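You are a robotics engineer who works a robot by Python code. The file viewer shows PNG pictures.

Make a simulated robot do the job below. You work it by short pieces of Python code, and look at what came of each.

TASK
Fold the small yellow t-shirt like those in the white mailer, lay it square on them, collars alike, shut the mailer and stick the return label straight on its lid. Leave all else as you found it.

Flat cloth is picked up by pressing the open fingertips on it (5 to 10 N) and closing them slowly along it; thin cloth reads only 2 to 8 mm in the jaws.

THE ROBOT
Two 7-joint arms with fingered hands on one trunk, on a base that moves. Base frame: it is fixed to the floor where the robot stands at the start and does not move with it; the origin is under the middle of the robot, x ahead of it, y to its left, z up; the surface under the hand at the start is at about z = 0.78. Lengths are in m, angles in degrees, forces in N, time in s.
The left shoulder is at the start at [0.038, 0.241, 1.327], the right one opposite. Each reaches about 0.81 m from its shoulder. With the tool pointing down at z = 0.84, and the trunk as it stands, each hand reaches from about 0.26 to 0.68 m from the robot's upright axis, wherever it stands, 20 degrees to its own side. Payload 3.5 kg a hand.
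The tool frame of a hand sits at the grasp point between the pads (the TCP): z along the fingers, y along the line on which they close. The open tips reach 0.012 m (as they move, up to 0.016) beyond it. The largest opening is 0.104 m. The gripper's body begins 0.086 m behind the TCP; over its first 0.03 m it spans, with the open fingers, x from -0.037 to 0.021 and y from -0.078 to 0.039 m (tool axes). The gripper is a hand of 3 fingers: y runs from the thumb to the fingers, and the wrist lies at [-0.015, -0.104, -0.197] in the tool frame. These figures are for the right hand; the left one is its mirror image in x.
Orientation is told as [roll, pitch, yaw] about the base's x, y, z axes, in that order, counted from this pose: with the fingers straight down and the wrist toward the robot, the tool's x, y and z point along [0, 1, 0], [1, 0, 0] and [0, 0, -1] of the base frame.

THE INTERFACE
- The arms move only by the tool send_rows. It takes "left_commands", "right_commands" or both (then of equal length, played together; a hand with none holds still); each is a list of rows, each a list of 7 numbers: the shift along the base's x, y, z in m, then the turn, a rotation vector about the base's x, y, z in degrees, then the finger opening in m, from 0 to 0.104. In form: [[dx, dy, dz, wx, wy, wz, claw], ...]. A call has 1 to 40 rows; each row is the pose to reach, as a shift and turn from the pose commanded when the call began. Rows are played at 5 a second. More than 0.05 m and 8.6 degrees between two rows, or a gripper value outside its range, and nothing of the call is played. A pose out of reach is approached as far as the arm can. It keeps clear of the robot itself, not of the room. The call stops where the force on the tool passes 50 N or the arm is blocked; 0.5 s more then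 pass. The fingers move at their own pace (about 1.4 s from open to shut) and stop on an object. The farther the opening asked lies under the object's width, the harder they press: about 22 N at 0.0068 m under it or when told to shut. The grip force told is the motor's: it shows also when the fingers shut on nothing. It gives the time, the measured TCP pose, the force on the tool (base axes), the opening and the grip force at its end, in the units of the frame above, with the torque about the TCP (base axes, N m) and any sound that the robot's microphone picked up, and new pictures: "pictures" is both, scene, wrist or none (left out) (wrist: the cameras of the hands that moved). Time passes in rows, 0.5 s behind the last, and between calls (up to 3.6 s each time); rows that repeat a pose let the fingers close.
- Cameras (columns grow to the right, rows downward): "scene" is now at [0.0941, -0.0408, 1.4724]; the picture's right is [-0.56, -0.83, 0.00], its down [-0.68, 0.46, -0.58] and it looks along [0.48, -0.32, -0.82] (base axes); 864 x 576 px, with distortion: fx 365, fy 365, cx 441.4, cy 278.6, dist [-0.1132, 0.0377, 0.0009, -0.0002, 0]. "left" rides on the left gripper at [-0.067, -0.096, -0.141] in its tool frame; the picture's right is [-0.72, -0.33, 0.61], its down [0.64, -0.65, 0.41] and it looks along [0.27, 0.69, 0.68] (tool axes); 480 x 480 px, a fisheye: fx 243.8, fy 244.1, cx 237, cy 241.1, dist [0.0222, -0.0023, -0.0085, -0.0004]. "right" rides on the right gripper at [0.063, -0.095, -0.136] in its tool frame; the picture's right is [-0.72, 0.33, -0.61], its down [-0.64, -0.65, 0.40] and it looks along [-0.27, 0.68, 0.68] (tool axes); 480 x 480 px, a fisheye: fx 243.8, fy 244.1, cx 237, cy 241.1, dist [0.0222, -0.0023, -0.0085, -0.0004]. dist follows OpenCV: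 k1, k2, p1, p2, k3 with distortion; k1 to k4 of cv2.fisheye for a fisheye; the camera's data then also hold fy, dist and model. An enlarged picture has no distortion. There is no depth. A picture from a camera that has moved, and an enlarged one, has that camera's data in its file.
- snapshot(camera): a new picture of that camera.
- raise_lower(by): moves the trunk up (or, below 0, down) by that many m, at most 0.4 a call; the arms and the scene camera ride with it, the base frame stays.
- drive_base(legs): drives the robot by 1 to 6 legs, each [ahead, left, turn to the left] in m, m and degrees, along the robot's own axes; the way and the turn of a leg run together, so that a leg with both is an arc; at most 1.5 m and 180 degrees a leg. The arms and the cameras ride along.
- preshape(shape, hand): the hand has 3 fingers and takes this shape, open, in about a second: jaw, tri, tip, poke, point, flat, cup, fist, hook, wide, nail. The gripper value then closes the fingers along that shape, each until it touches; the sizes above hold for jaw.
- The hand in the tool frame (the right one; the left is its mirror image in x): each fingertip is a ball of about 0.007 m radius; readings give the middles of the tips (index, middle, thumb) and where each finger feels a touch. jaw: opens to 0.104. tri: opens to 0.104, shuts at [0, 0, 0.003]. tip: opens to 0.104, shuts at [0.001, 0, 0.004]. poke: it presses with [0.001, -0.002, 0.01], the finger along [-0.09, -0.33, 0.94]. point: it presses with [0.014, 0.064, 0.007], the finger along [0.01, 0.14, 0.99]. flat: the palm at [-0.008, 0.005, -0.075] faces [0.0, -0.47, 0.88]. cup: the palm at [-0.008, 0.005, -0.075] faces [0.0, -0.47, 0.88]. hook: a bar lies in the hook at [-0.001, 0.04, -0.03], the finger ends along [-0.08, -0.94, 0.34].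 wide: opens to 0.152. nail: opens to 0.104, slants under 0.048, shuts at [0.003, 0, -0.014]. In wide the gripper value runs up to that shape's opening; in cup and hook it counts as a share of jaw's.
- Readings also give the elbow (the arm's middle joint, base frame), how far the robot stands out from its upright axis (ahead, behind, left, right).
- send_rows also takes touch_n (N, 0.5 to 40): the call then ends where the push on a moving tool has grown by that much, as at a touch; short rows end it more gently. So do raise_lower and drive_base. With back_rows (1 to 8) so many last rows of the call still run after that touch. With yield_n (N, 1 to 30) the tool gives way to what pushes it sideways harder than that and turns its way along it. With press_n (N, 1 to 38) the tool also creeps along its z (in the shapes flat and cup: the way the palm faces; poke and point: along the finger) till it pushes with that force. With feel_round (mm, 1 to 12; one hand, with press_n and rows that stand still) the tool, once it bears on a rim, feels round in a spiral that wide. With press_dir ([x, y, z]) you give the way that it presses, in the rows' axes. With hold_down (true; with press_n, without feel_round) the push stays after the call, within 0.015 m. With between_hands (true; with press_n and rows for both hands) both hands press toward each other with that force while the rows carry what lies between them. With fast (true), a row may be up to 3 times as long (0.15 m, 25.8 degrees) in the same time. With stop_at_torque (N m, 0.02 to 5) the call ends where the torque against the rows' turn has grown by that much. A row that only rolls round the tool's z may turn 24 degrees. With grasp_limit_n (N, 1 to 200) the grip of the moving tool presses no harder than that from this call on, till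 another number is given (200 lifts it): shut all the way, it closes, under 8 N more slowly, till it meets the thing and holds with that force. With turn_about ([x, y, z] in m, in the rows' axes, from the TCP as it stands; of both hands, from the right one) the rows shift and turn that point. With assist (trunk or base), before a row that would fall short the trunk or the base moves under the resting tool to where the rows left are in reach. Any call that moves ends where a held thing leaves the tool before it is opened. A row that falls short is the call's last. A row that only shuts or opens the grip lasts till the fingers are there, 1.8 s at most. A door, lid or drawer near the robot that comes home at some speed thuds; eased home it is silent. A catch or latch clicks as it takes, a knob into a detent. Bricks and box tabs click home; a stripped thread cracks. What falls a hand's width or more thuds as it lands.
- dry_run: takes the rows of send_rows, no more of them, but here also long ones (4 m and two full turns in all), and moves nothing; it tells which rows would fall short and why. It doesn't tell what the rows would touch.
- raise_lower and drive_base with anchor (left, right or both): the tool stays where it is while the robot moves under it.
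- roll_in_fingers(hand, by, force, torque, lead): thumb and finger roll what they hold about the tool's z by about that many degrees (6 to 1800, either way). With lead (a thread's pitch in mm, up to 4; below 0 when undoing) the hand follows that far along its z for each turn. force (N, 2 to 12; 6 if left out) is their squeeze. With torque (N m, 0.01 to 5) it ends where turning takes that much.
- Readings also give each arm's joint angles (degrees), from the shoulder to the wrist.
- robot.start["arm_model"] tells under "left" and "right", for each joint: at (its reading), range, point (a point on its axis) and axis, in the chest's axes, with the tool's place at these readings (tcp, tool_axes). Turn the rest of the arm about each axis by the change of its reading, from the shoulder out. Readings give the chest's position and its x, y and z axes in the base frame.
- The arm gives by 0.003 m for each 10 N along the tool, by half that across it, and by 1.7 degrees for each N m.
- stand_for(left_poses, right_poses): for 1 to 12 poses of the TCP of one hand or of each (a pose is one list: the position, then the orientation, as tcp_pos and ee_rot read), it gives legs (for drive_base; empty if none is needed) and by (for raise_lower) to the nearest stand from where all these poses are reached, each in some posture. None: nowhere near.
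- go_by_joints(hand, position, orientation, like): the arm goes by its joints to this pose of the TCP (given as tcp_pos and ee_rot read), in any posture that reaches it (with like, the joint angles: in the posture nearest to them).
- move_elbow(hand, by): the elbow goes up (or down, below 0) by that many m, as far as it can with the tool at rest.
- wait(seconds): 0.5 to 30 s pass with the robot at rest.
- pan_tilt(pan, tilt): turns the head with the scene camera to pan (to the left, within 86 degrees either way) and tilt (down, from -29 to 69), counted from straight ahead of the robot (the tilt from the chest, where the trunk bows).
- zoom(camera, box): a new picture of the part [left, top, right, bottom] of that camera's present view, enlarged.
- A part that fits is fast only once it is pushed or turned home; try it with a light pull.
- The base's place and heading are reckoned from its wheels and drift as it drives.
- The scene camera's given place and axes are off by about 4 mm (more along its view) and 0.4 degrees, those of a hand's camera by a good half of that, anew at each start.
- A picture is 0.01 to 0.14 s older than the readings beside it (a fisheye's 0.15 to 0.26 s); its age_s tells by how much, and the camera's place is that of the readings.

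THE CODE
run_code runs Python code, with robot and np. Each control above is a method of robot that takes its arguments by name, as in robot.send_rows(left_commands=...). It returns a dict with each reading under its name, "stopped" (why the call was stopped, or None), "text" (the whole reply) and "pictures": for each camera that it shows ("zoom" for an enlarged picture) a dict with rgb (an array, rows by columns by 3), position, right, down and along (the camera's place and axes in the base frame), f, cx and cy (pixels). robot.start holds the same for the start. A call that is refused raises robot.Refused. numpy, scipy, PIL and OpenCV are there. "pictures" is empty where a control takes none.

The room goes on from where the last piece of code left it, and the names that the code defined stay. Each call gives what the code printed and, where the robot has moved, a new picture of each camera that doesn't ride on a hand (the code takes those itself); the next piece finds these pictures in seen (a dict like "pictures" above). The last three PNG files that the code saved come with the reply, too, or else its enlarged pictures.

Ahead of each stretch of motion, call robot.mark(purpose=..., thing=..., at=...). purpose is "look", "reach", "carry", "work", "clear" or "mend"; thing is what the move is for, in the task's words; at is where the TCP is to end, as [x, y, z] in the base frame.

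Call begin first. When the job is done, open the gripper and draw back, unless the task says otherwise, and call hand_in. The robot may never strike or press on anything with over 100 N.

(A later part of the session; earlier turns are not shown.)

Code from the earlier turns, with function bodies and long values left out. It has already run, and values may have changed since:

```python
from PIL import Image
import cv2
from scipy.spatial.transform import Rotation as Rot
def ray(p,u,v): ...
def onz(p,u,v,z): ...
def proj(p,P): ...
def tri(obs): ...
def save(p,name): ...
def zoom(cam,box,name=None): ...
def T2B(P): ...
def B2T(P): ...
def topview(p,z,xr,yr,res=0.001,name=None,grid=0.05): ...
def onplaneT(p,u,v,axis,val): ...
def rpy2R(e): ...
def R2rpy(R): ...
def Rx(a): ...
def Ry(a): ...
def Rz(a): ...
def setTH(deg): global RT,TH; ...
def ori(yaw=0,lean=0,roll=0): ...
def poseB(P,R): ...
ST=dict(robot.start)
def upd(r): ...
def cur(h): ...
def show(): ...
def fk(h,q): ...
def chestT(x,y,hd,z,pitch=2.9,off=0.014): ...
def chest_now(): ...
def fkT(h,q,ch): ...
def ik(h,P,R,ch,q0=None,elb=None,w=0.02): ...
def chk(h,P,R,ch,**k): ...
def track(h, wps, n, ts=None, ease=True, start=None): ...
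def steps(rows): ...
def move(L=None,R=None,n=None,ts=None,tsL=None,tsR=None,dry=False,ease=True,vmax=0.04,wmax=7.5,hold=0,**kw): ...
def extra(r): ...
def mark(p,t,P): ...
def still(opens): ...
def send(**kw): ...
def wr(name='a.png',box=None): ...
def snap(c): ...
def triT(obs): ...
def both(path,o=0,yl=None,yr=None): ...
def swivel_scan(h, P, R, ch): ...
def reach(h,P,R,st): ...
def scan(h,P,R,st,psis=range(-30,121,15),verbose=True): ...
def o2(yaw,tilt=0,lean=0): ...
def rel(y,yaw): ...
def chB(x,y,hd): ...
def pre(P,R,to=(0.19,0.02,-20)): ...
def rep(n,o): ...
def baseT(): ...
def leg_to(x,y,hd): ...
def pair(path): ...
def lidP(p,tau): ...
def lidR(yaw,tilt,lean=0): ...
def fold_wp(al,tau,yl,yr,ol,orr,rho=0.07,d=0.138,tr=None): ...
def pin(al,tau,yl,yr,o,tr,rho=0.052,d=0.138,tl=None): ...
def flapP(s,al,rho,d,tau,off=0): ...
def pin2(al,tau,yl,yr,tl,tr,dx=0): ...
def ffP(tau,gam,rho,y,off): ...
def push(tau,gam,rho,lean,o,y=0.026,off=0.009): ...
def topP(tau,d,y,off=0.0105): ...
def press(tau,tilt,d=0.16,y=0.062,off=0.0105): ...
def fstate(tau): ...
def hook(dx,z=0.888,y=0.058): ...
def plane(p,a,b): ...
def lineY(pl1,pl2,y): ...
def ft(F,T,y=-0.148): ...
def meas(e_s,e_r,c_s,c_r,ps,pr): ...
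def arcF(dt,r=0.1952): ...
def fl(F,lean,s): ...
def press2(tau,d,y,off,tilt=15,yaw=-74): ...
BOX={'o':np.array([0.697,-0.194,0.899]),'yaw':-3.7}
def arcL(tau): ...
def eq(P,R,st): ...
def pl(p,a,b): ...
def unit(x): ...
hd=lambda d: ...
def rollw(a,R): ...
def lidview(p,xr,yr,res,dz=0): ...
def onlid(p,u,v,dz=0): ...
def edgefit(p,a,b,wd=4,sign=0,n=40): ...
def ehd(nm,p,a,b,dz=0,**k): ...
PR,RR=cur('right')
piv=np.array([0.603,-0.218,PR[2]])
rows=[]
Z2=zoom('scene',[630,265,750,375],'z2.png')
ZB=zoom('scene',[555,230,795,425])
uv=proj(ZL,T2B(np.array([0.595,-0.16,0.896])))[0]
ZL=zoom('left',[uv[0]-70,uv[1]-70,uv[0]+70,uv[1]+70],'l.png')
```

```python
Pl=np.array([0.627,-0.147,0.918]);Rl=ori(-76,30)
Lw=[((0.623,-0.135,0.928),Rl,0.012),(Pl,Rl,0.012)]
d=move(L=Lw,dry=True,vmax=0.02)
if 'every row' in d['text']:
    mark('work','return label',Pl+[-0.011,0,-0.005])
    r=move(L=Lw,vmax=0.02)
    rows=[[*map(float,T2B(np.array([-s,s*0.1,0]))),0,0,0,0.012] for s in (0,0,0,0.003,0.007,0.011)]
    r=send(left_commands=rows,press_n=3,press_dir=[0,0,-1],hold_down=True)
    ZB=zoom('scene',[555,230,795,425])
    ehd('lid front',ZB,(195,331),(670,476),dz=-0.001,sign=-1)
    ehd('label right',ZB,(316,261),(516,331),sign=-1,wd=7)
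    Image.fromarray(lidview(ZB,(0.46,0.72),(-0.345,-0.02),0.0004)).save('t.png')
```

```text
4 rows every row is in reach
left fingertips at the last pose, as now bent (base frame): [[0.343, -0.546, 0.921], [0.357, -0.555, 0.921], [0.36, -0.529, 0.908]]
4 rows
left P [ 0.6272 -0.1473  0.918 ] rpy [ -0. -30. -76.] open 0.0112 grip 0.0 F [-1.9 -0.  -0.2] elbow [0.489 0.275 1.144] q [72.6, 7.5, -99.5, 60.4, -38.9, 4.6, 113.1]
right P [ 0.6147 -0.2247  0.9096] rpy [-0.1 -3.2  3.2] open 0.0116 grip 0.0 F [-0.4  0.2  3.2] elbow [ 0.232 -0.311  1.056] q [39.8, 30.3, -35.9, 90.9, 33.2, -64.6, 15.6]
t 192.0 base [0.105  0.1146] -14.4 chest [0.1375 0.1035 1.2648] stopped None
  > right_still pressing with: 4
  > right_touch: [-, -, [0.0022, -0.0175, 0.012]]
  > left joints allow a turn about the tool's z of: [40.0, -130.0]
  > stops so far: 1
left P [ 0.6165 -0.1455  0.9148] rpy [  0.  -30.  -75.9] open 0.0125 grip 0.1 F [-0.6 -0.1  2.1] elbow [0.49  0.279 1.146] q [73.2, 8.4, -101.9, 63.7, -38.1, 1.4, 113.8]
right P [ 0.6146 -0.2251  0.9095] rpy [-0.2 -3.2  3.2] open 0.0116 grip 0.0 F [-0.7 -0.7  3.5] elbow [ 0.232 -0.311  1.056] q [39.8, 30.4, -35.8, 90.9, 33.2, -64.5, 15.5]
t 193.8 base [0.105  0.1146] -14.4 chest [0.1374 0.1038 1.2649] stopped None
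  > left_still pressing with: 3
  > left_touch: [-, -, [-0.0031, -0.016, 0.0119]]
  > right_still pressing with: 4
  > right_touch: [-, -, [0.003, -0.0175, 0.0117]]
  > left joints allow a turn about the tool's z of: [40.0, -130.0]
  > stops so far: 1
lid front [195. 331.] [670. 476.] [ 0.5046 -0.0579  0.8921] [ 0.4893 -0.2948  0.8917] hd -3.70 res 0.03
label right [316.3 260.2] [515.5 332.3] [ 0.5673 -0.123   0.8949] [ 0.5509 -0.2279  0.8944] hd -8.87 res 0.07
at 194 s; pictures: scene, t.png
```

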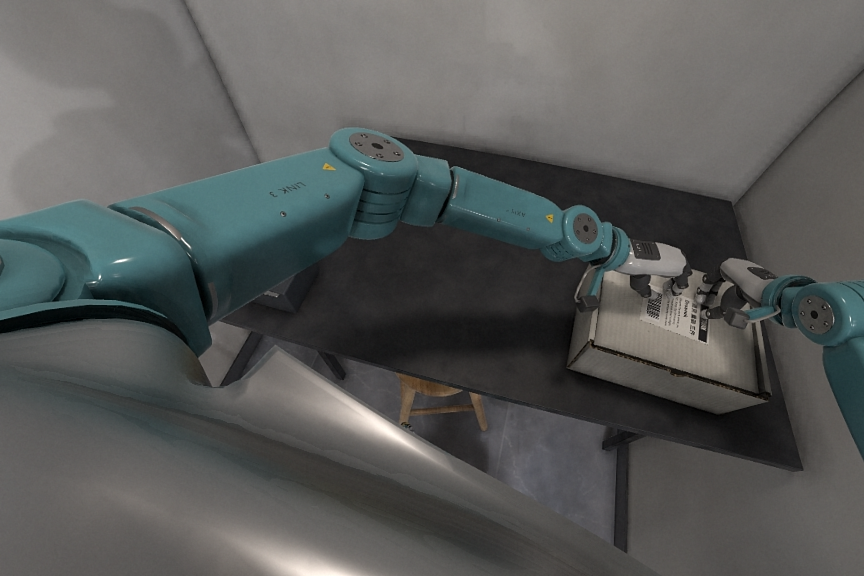

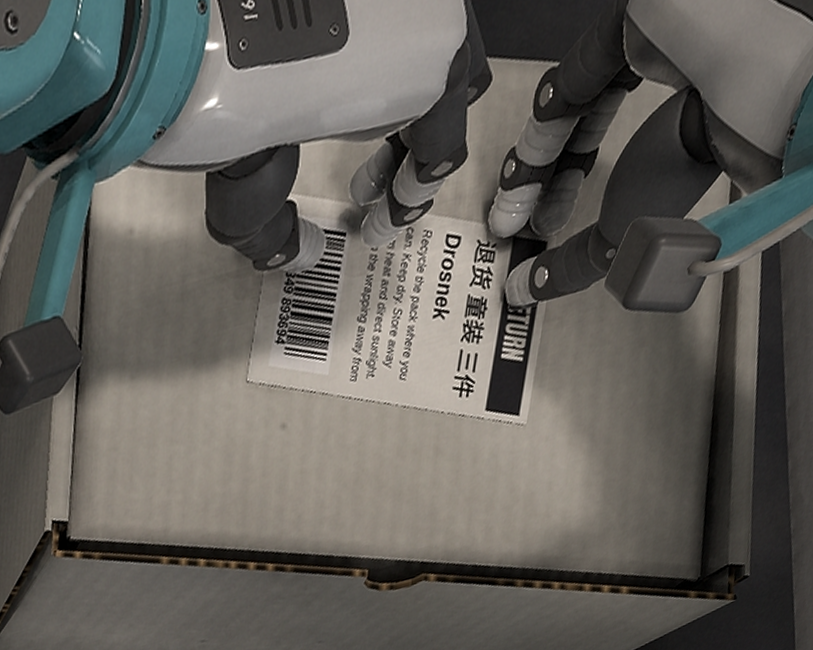

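```python
def wipe(h,wps,step,R1=None,op=0.012):
    P0,R0=cur(h);Ps=np.array([P0]+[[p[0],p[1],P0[2]+0.029*(p[0]-P0[0])] for p in wps])
    s=np.concatenate([[0],np.cumsum(np.linalg.norm(np.diff(Ps,axis=0),axis=1))]);n=int(np.ceil(s[-1]/step))
    W=np.zeros(3) if R1 is None else Rot.from_matrix(R1@R0.T).as_rotvec()
    rows=[]
    for i in range(1,n+1):
        p=np.array([np.interp(s[-1]*i/n,s,Ps[:,k]) for k in range(3)])
        rows.append([*map(float,T2B(p-P0)),*map(float,np.degrees(T2B(W*min(1,i/5)))),op])
    return rows,Ps[-1]
C2=np.array([0.596,-0.180]);w2=np.array([-0.155,-0.988]);l2=np.array([0.988,-0.155])
rowsL,PL=wipe('left',[(0.577,-0.140),(0.583,-0.080)],0.012)
rowsR,PR=wipe('right',[C2-0.028*w2+0.021*l2,C2-0.028*w2-0.018*l2,C2+0.047*w2-0.018*l2],0.012,ori(-9,2))
a=robot.dry_run(left_commands=rowsL)['text'];b=robot.dry_run(right_commands=rowsR)['text'];print(a,b,len(rowsL),len(rowsR))
if 'every row' in a:
    mark('work','return label',PL)
    r=send(left_commands=rowsL+[rowsL[-1]]*2,press_n=4,press_dir=[0,0,-1],hold_down=True)
    b=robot.dry_run(right_commands=rowsR)['text'];print(b)
    if 'every row' in b and not r['stopped']:
        mark('work','return label',PR)
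        r=send(right_commands=rowsR,press_n=4,press_dir=[0,0,-1])
    ZB=zoom('scene',[555,230,795,425],'b.png')
```

```text
every row is in reach
left fingertips at the last pose, as now bent (base frame): [[0.356, -0.467, 0.916], [0.371, -0.476, 0.916], [0.373, -0.45, 0.904]] every row is in reach
right fingertips at the last pose, as now bent (base frame): [[0.274, -0.562, 0.902], [0.26, -0.572, 0.902], [0.253, -0.544, 0.902]] 9 16
left P [ 0.5822 -0.0809  0.9127] rpy [ -0.1 -30.1 -76. ] open 0.0129 grip 0.2 F [-2.3 -1.1  5. ] elbow [0.501 0.35  1.159] q [75.6, 21.9, -108.0, 85.1, -35.5, -8.0, 111.6]
right P [ 0.615  -0.2246  0.9092] rpy [-0.1 -3.2  3.2] open 0.0135 grip 0.0 F [ 0.1 -0.1  2.4] elbow [ 0.233 -0.31   1.056] q [39.8, 30.3, -35.8, 90.8, 33.2, -64.5, 15.5]
t 196.5 base [0.105  0.1146] -14.4 chest [0.1374 0.1036 1.2649] stopped None
  > left_mean force: [-2.81, 0.07, 3.74]
  > left_still pressing with: 4
  > left_touch: [-, -, [-0.0034, -0.0158, 0.012]]
  > right_mean force: [-0.17, 0.38, 3.76]
  > right_still pressing with: 4
  > right_touch: [-, -, [0.0042, -0.0167, 0.0121]]
  > left joints allow a turn about the tool's z of: [290.0, -200.0]
  > stops so far: 1
every row is in reach
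right fingertips at the last pose, as now bent (base frame): [[0.274, -0.562, 0.902], [0.261, -0.573, 0.902], [0.253, -0.544, 0.902]]
left P [ 0.5821 -0.081   0.9134] rpy [ -0.1 -30.1 -76. ] open 0.0125 grip 0.1 F [-2.1 -2.   3.6] elbow [0.501 0.35  1.16 ] q [75.7, 21.9, -108.1, 85.2, -35.4, -8.1, 111.6]
right P [ 0.5709 -0.2222  0.9074] rpy [ 0.3 -2.1 -9.1] open 0.0116 grip 0.1 F [0.3 2.4 3.7] elbow [ 0.2   -0.308  1.036] q [31.7, 31.1, -32.8, 103.4, 21.5, -73.8, 31.5]
t 200.1 base [0.105  0.1146] -14.4 chest [0.137  0.1036 1.2649] stopped None
  > left_still pressing with: 4
  > left_touch: [-, -, [-0.003, -0.0174, 0.012]]
  > right_touch: [[0.0099, 0.0137, 0.0124], -, -]
  > right joints allow a turn about the tool's z of: [150.0, -130.0]
  > stops so far: 1
at 200 s; pictures: scene, b.png
```

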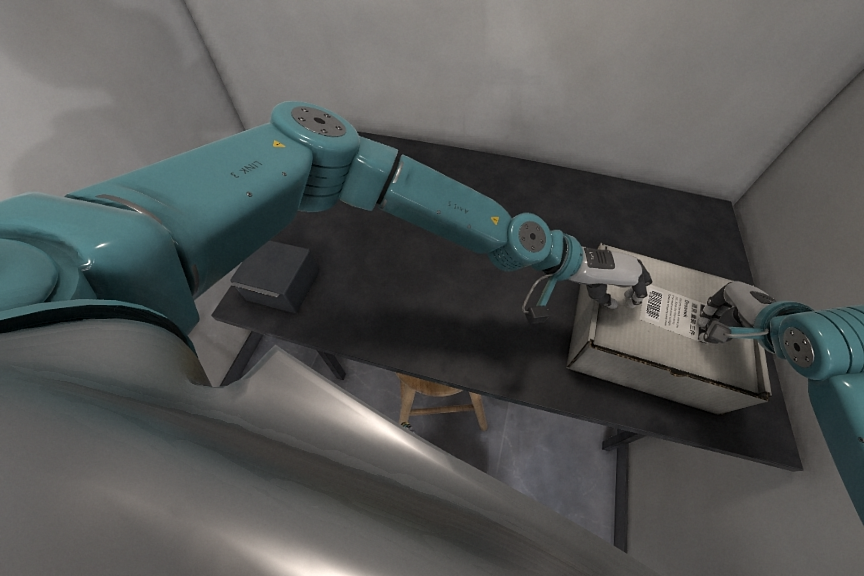

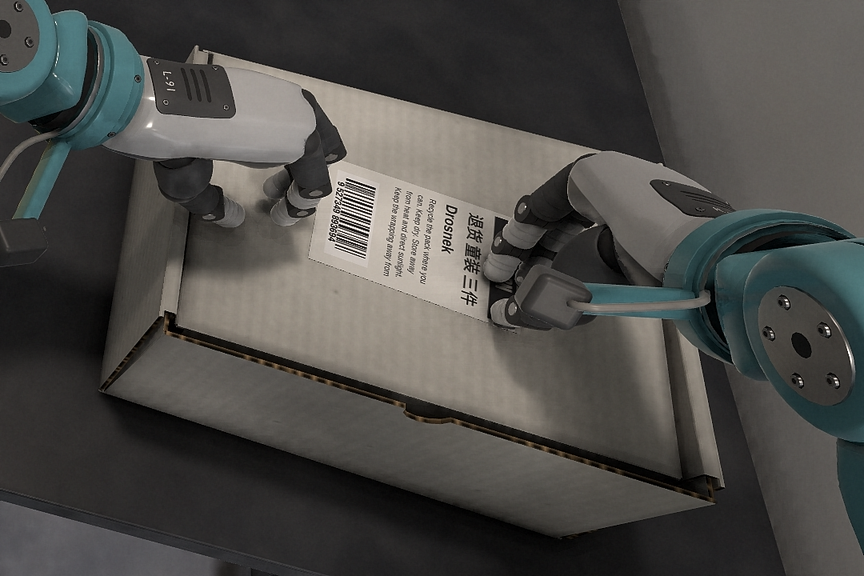

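```python
PL,RL=cur('left');PR,RR=cur('right')
Lw=[(PL+[0,0.003,0.025],RL,0.016),((0.53,0.08,1.02),ori(-62,30),0.07)]
Rw=[(PR+[0,0.002,0.025],RR,0.016),((0.59,-0.16,1.02),ori(-9,4),0.07)]
o=scan('right',Rw[-1][0],Rw[-1][1],chest_now(),verbose=False);print([(a[0],round(float(a[1][1]),3)) for a in o])
d=move(L=Lw,R=Rw,ts=[0.3,1],n=10,dry=True)
if 'every row' in d['text']:
    mark('clear','mailer',Rw[-1][0])
    r=move(L=Lw,R=Rw,ts=[0.3,1],n=10)
    S=snap('scene')
    ZB=zoom('scene',[555,230,795,425],'b.png')
    ZD=zoom('scene',[200,215,350,335],'d.png')
    wr('w.png')
```

```text
[(-15, -0.088), (0, -0.145), (15, -0.202), (30, -0.255), (45, -0.301), (60, -0.337), (75, -0.359), (90, -0.367), (105, -0.36), (120, -0.339)]
10 rows every row is in reach
left fingertips at the last pose, as now bent (base frame): [[0.431, -0.317, 1.021], [0.448, -0.322, 1.021], [0.444, -0.296, 1.008]]
right fingertips at the last pose, as now bent (base frame): [[0.33, -0.529, 1.014], [0.317, -0.54, 1.014], [0.309, -0.512, 1.013]]
10 rows
left P [0.5312 0.0807 1.0175] rpy [ -0.1 -29.8 -61.9] open 0.069 grip 0.1 F [-1.2 -0.2 -0.9] elbow [0.467 0.501 1.269] q [101.8, 52.5, -128.4, 133.7, -18.2, -33.6, 103.1]
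right P [ 0.5898 -0.1616  1.0173] rpy [-0.2 -3.8 -9.3] open 0.069 grip 0.0 F [ 0.8 -0.5 -0.4] elbow [ 0.269 -0.283  1.06 ] q [45.1, 22.8, -35.2, 110.6, 20.6, -94.2, 36.0]
t 202.6 base [0.105  0.1146] -14.4 chest [0.1381 0.1032 1.2644] stopped None
  > left joints allow a turn about the tool's z of: [300.0, -110.0]
  > right joints allow a turn about the tool's z of: [40.0, -160.0]
  > stops so far: 1
at 203 s; pictures: scene, b.png, d.png, w.png
```

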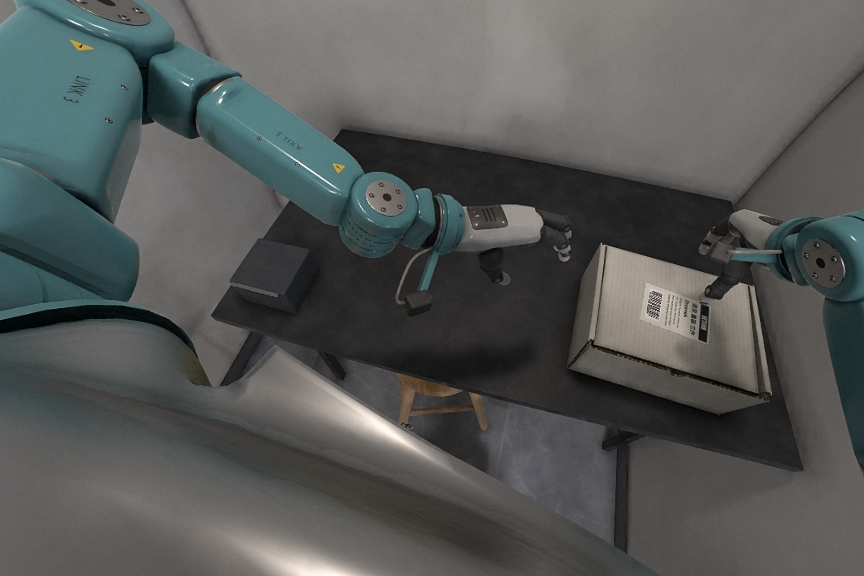

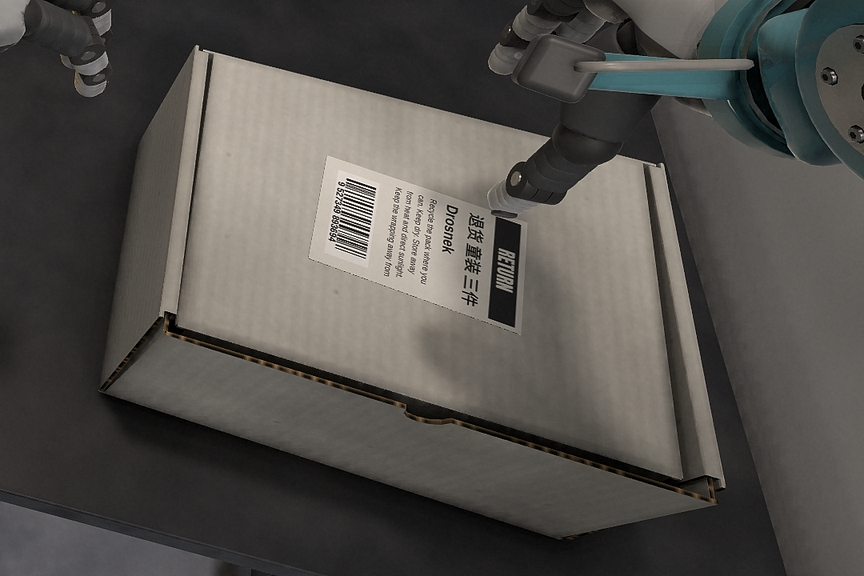

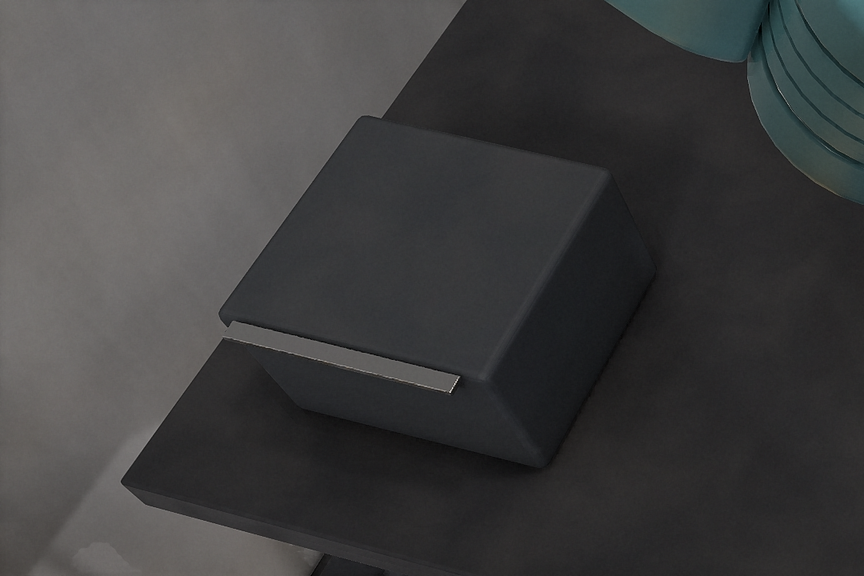

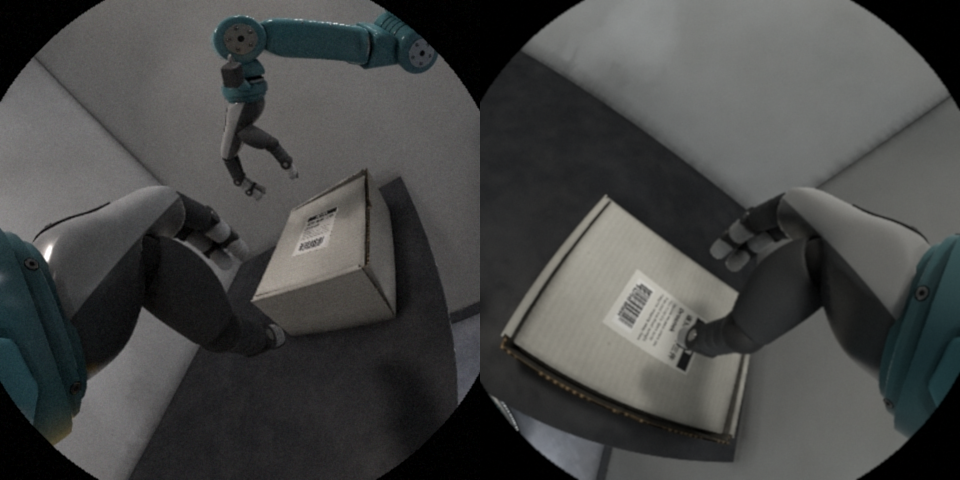

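```python
ehd('lid front',ZB,(195,331),(670,476),dz=-0.001,sign=-1)
ehd('hinge',ZB,(230,56),(540,135),dz=-0.001,sign=1)
ehd('label right',ZB,(316,261),(516,332),sign=-1,wd=3)
ehd('label left',ZB,(332,157),(480,201),sign=1,wd=3)
S0=robot.start['pictures']['scene']
print('now',onplaneT(ZB,99,389,2,0.778),onplaneT(ZB,562,539,2,0.778),'bar',onplaneT(ZD,452,392,2,0.856))
uv=proj(S0,T2B(np.array([0.56,-0.18,0.86])))[0];print(uv)
im=Image.fromarray(S0['rgb']).crop((int(uv[0]-140),int(uv[1]-130),int(uv[0]+140),int(uv[1]+90))).resize((1120,880),Image.LANCZOS);im.save('s0.png')
Image.fromarray(lidview(ZB,(0.46,0.72),(-0.345,-0.02),0.0004)).save('t.png')
```

```text
lid front [195.  331.1] [670. 476.] [ 0.5048 -0.058   0.8921] [ 0.4895 -0.2945  0.8917] hd -3.68 res 0.06
hinge [230.   55.8] [540.1 134.6] [ 0.7076 -0.0719  0.898 ] [ 0.6954 -0.2589  0.8976] hd -3.76 res 0.04
label right [316.3 260.3] [515.9 332.4] [ 0.5674 -0.123   0.8949] [ 0.551  -0.2279  0.8944] hd -8.86 res 0.06
label left [332.  157.1] [478.9 204.4] [ 0.6428 -0.1336  0.8971] [ 0.6316 -0.2167  0.8968] hd -7.72 res 0.28
now [ 0.5077 -0.0378  0.778 ] [ 0.4888 -0.3145  0.778 ] bar [0.4628 0.493  0.856 ]
[580.4278 282.7079]
at 203 s; pictures: s0.png, t.png
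```

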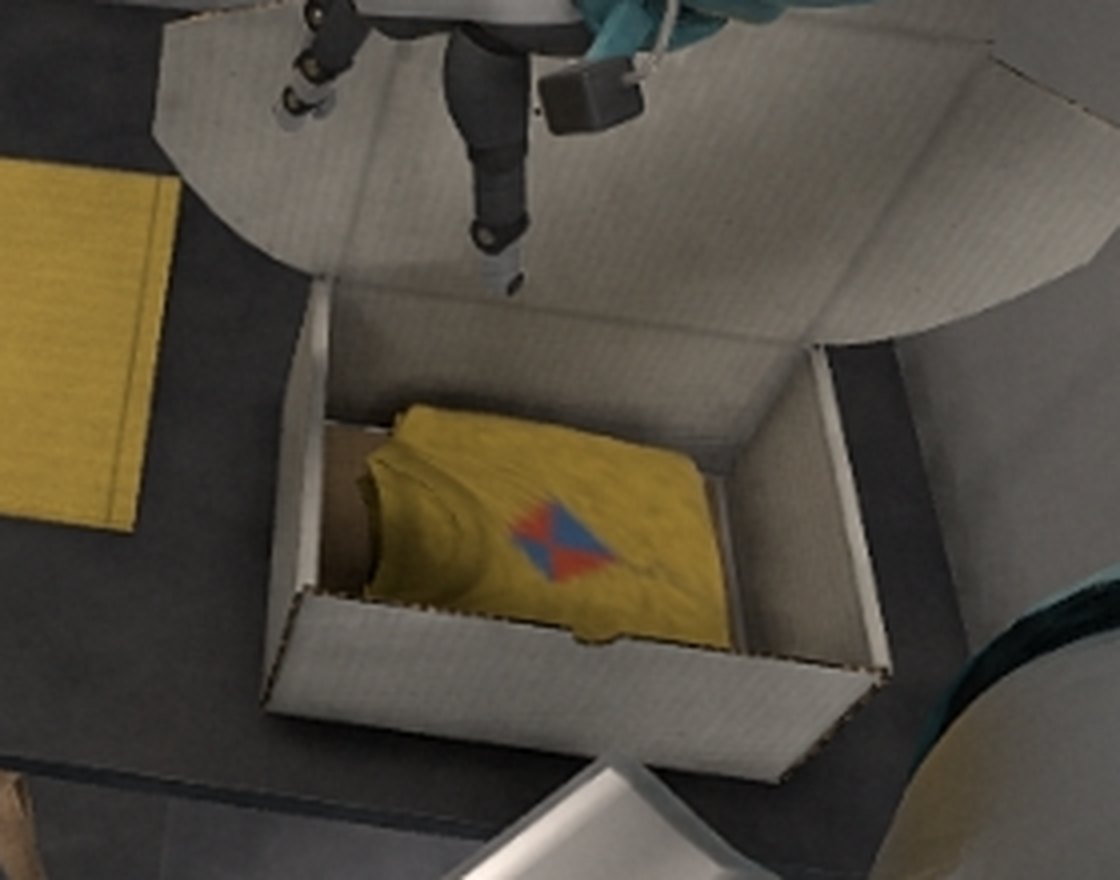

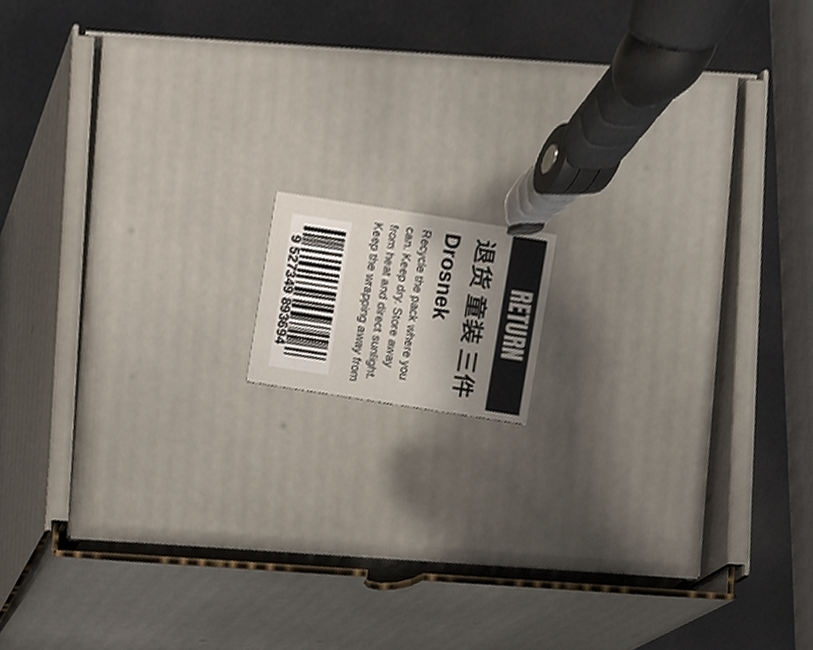

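```python
ZL=zoom('left',[300,220,420,340],'l.png')
ZR=zoom('right',[5,300,125,420],'r.png')
ZA=zoom('scene',[560,325,630,380],'a.png')
```

```text
at 203 s; pictures: l.png, r.png, a.png
```

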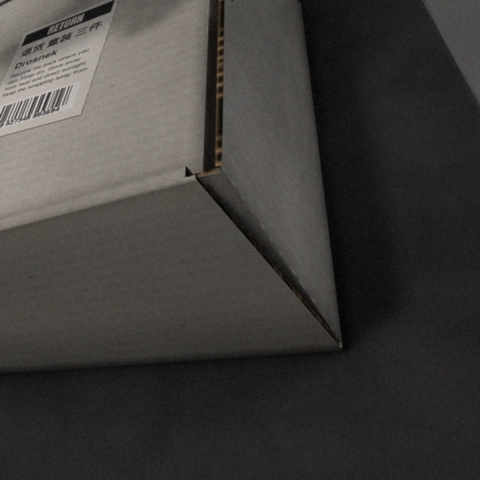

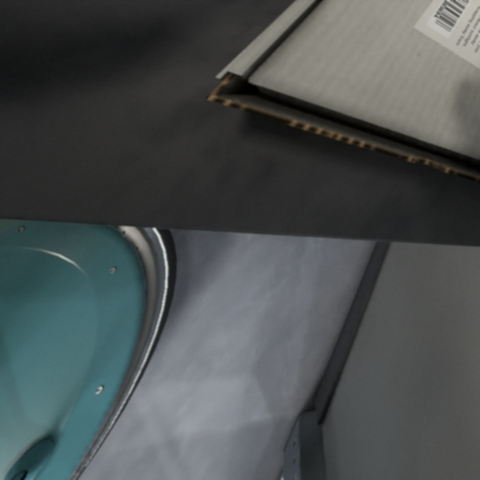

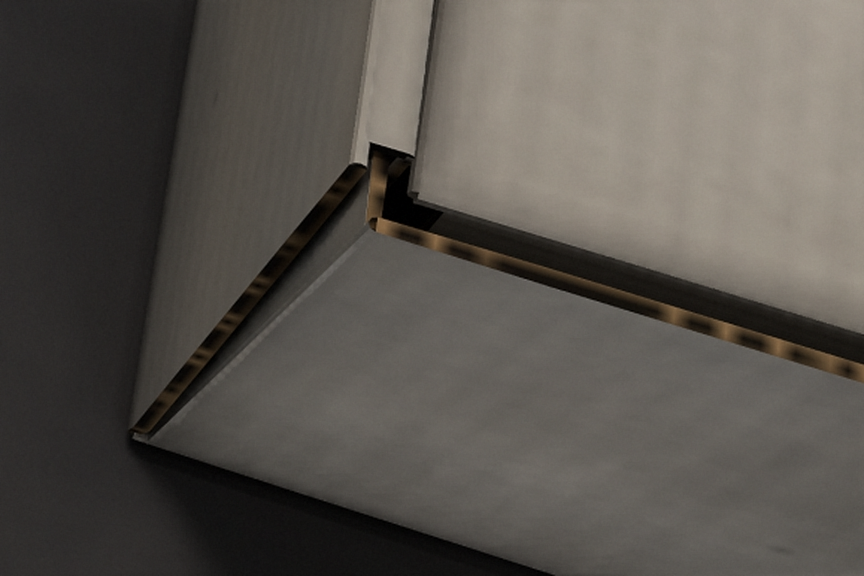

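```python
for nm,obs in [('wall top',[(ZA,371,228),(ZL,221,171),(ZR,208,99)]),('side top',[(ZA,353,166),(ZL,195,176),(ZR,217,78)]),('bottom',[(ZA,133,436),(ZL,342,348)]),('lid corner',[(ZA,420,202),(ZR,250,83)])]:
    print(nm,*triT(obs))
print(onplaneT(S0,580.4-140+266/4,282.7-130+708/4,2,0.778),onplaneT(S0,580.4-140+780/4,282.7-130+781/4,2,0.778))
print(onplaneT(S0,580.4-140+303/4,282.7-130+591/4,2,0.899),onplaneT(S0,580.4-140+885/4,282.7-130+679/4,2,0.899))
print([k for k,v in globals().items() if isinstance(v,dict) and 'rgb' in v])
print(BOX)
```

```text
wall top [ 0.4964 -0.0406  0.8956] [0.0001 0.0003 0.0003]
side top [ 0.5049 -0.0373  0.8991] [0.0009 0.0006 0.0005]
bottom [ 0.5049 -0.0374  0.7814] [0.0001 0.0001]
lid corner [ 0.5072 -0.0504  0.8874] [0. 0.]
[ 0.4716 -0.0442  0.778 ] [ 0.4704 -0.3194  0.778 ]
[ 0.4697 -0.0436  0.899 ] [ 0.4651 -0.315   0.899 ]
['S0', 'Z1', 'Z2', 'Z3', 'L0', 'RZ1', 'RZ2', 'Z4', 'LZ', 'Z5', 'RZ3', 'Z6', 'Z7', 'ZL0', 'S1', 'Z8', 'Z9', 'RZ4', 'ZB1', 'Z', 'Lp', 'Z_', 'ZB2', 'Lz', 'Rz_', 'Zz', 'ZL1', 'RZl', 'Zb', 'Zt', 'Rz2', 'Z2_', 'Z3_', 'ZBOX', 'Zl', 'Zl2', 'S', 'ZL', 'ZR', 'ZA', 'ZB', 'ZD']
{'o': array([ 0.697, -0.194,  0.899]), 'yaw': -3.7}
at 203 s; pictures: none, as the robot has not moved
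```

```python
names=['Z1','Z4','Z5','Z6','Z7','Z8','Z9','ZB1','Z_','ZB2','Zz','Zb','Zt','Z2_','Z3_','ZBOX']
ims=[]
for n in names:
    im=Image.fromarray(globals()[n]['rgb']).resize((432,288));im=np.array(im);cv2.putText(im,n,(5,20),0,0.7,(0,255,0),2);ims.append(im)
Image.fromarray(np.vstack([np.hstack(ims[i:i+4]) for i in range(0,16,4)])).save('m.png')
```

```text
at 203 s; pictures: m.png
```

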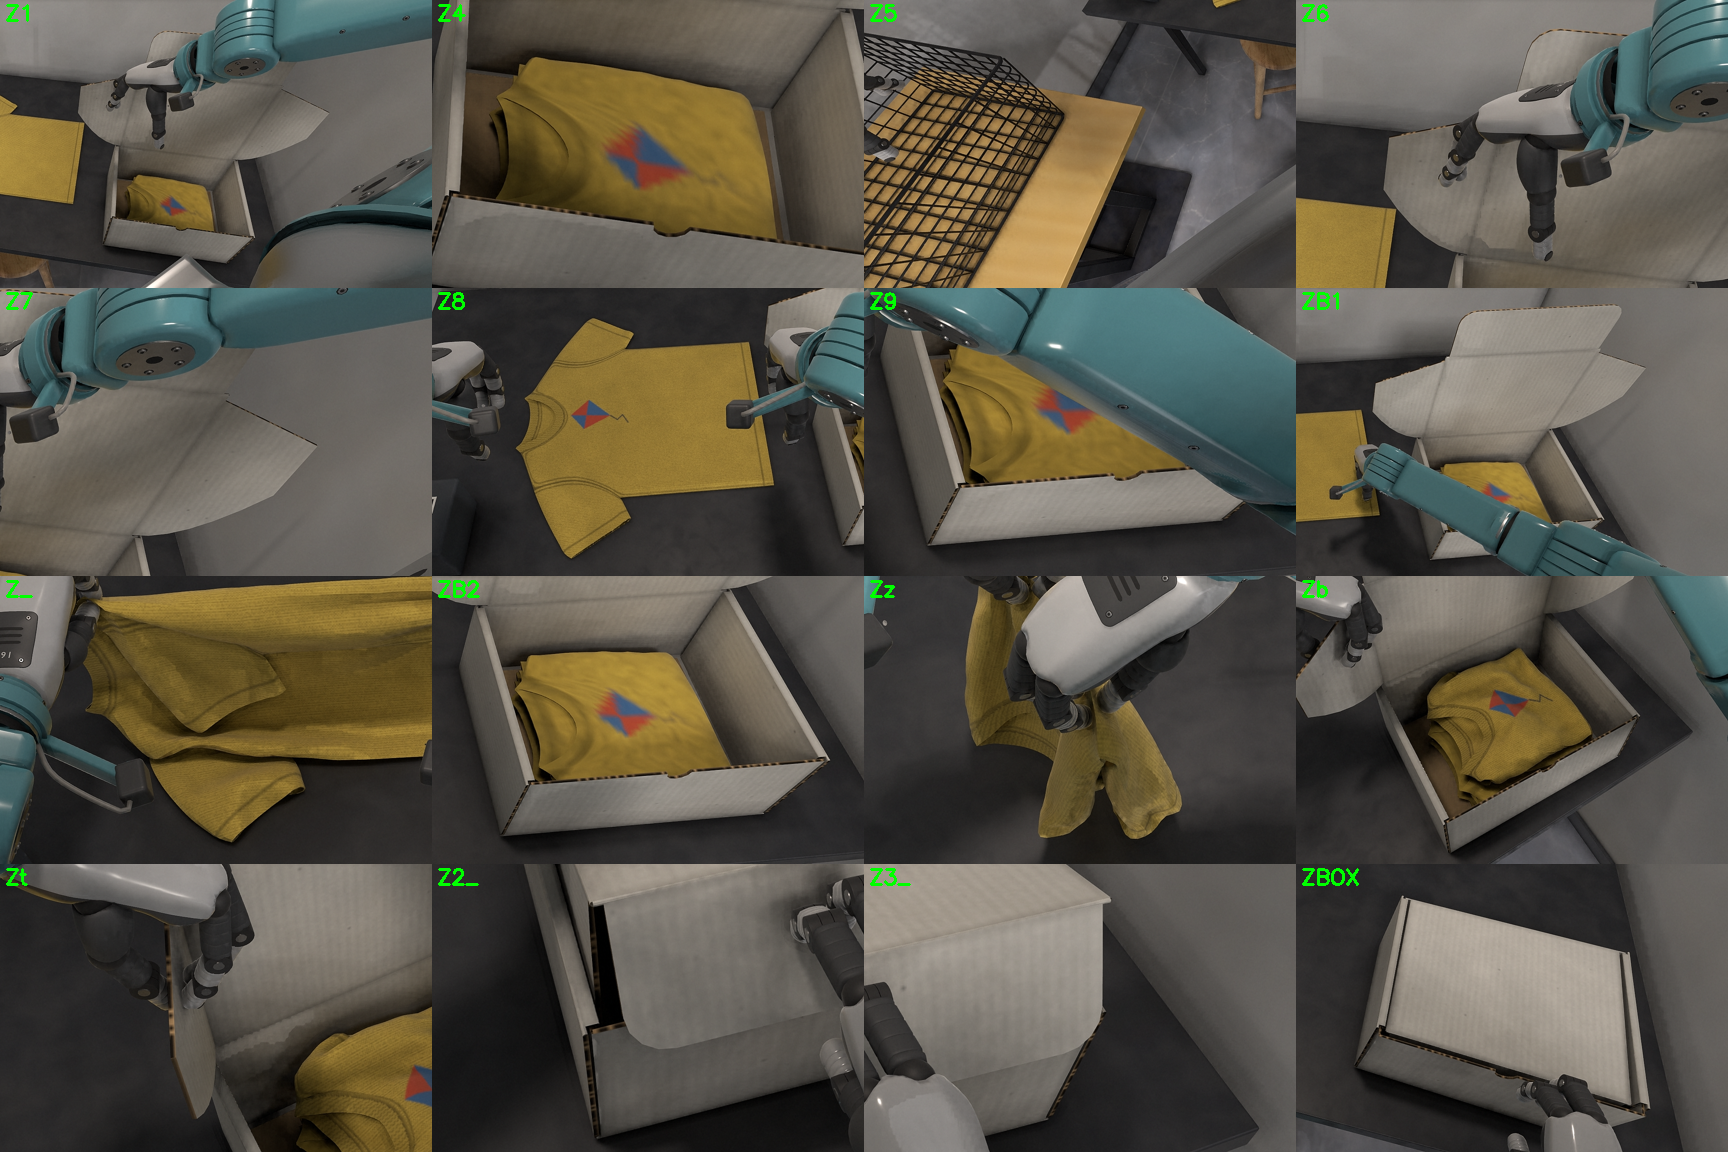

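Request:
hand_in()

```text
Handed in.
```

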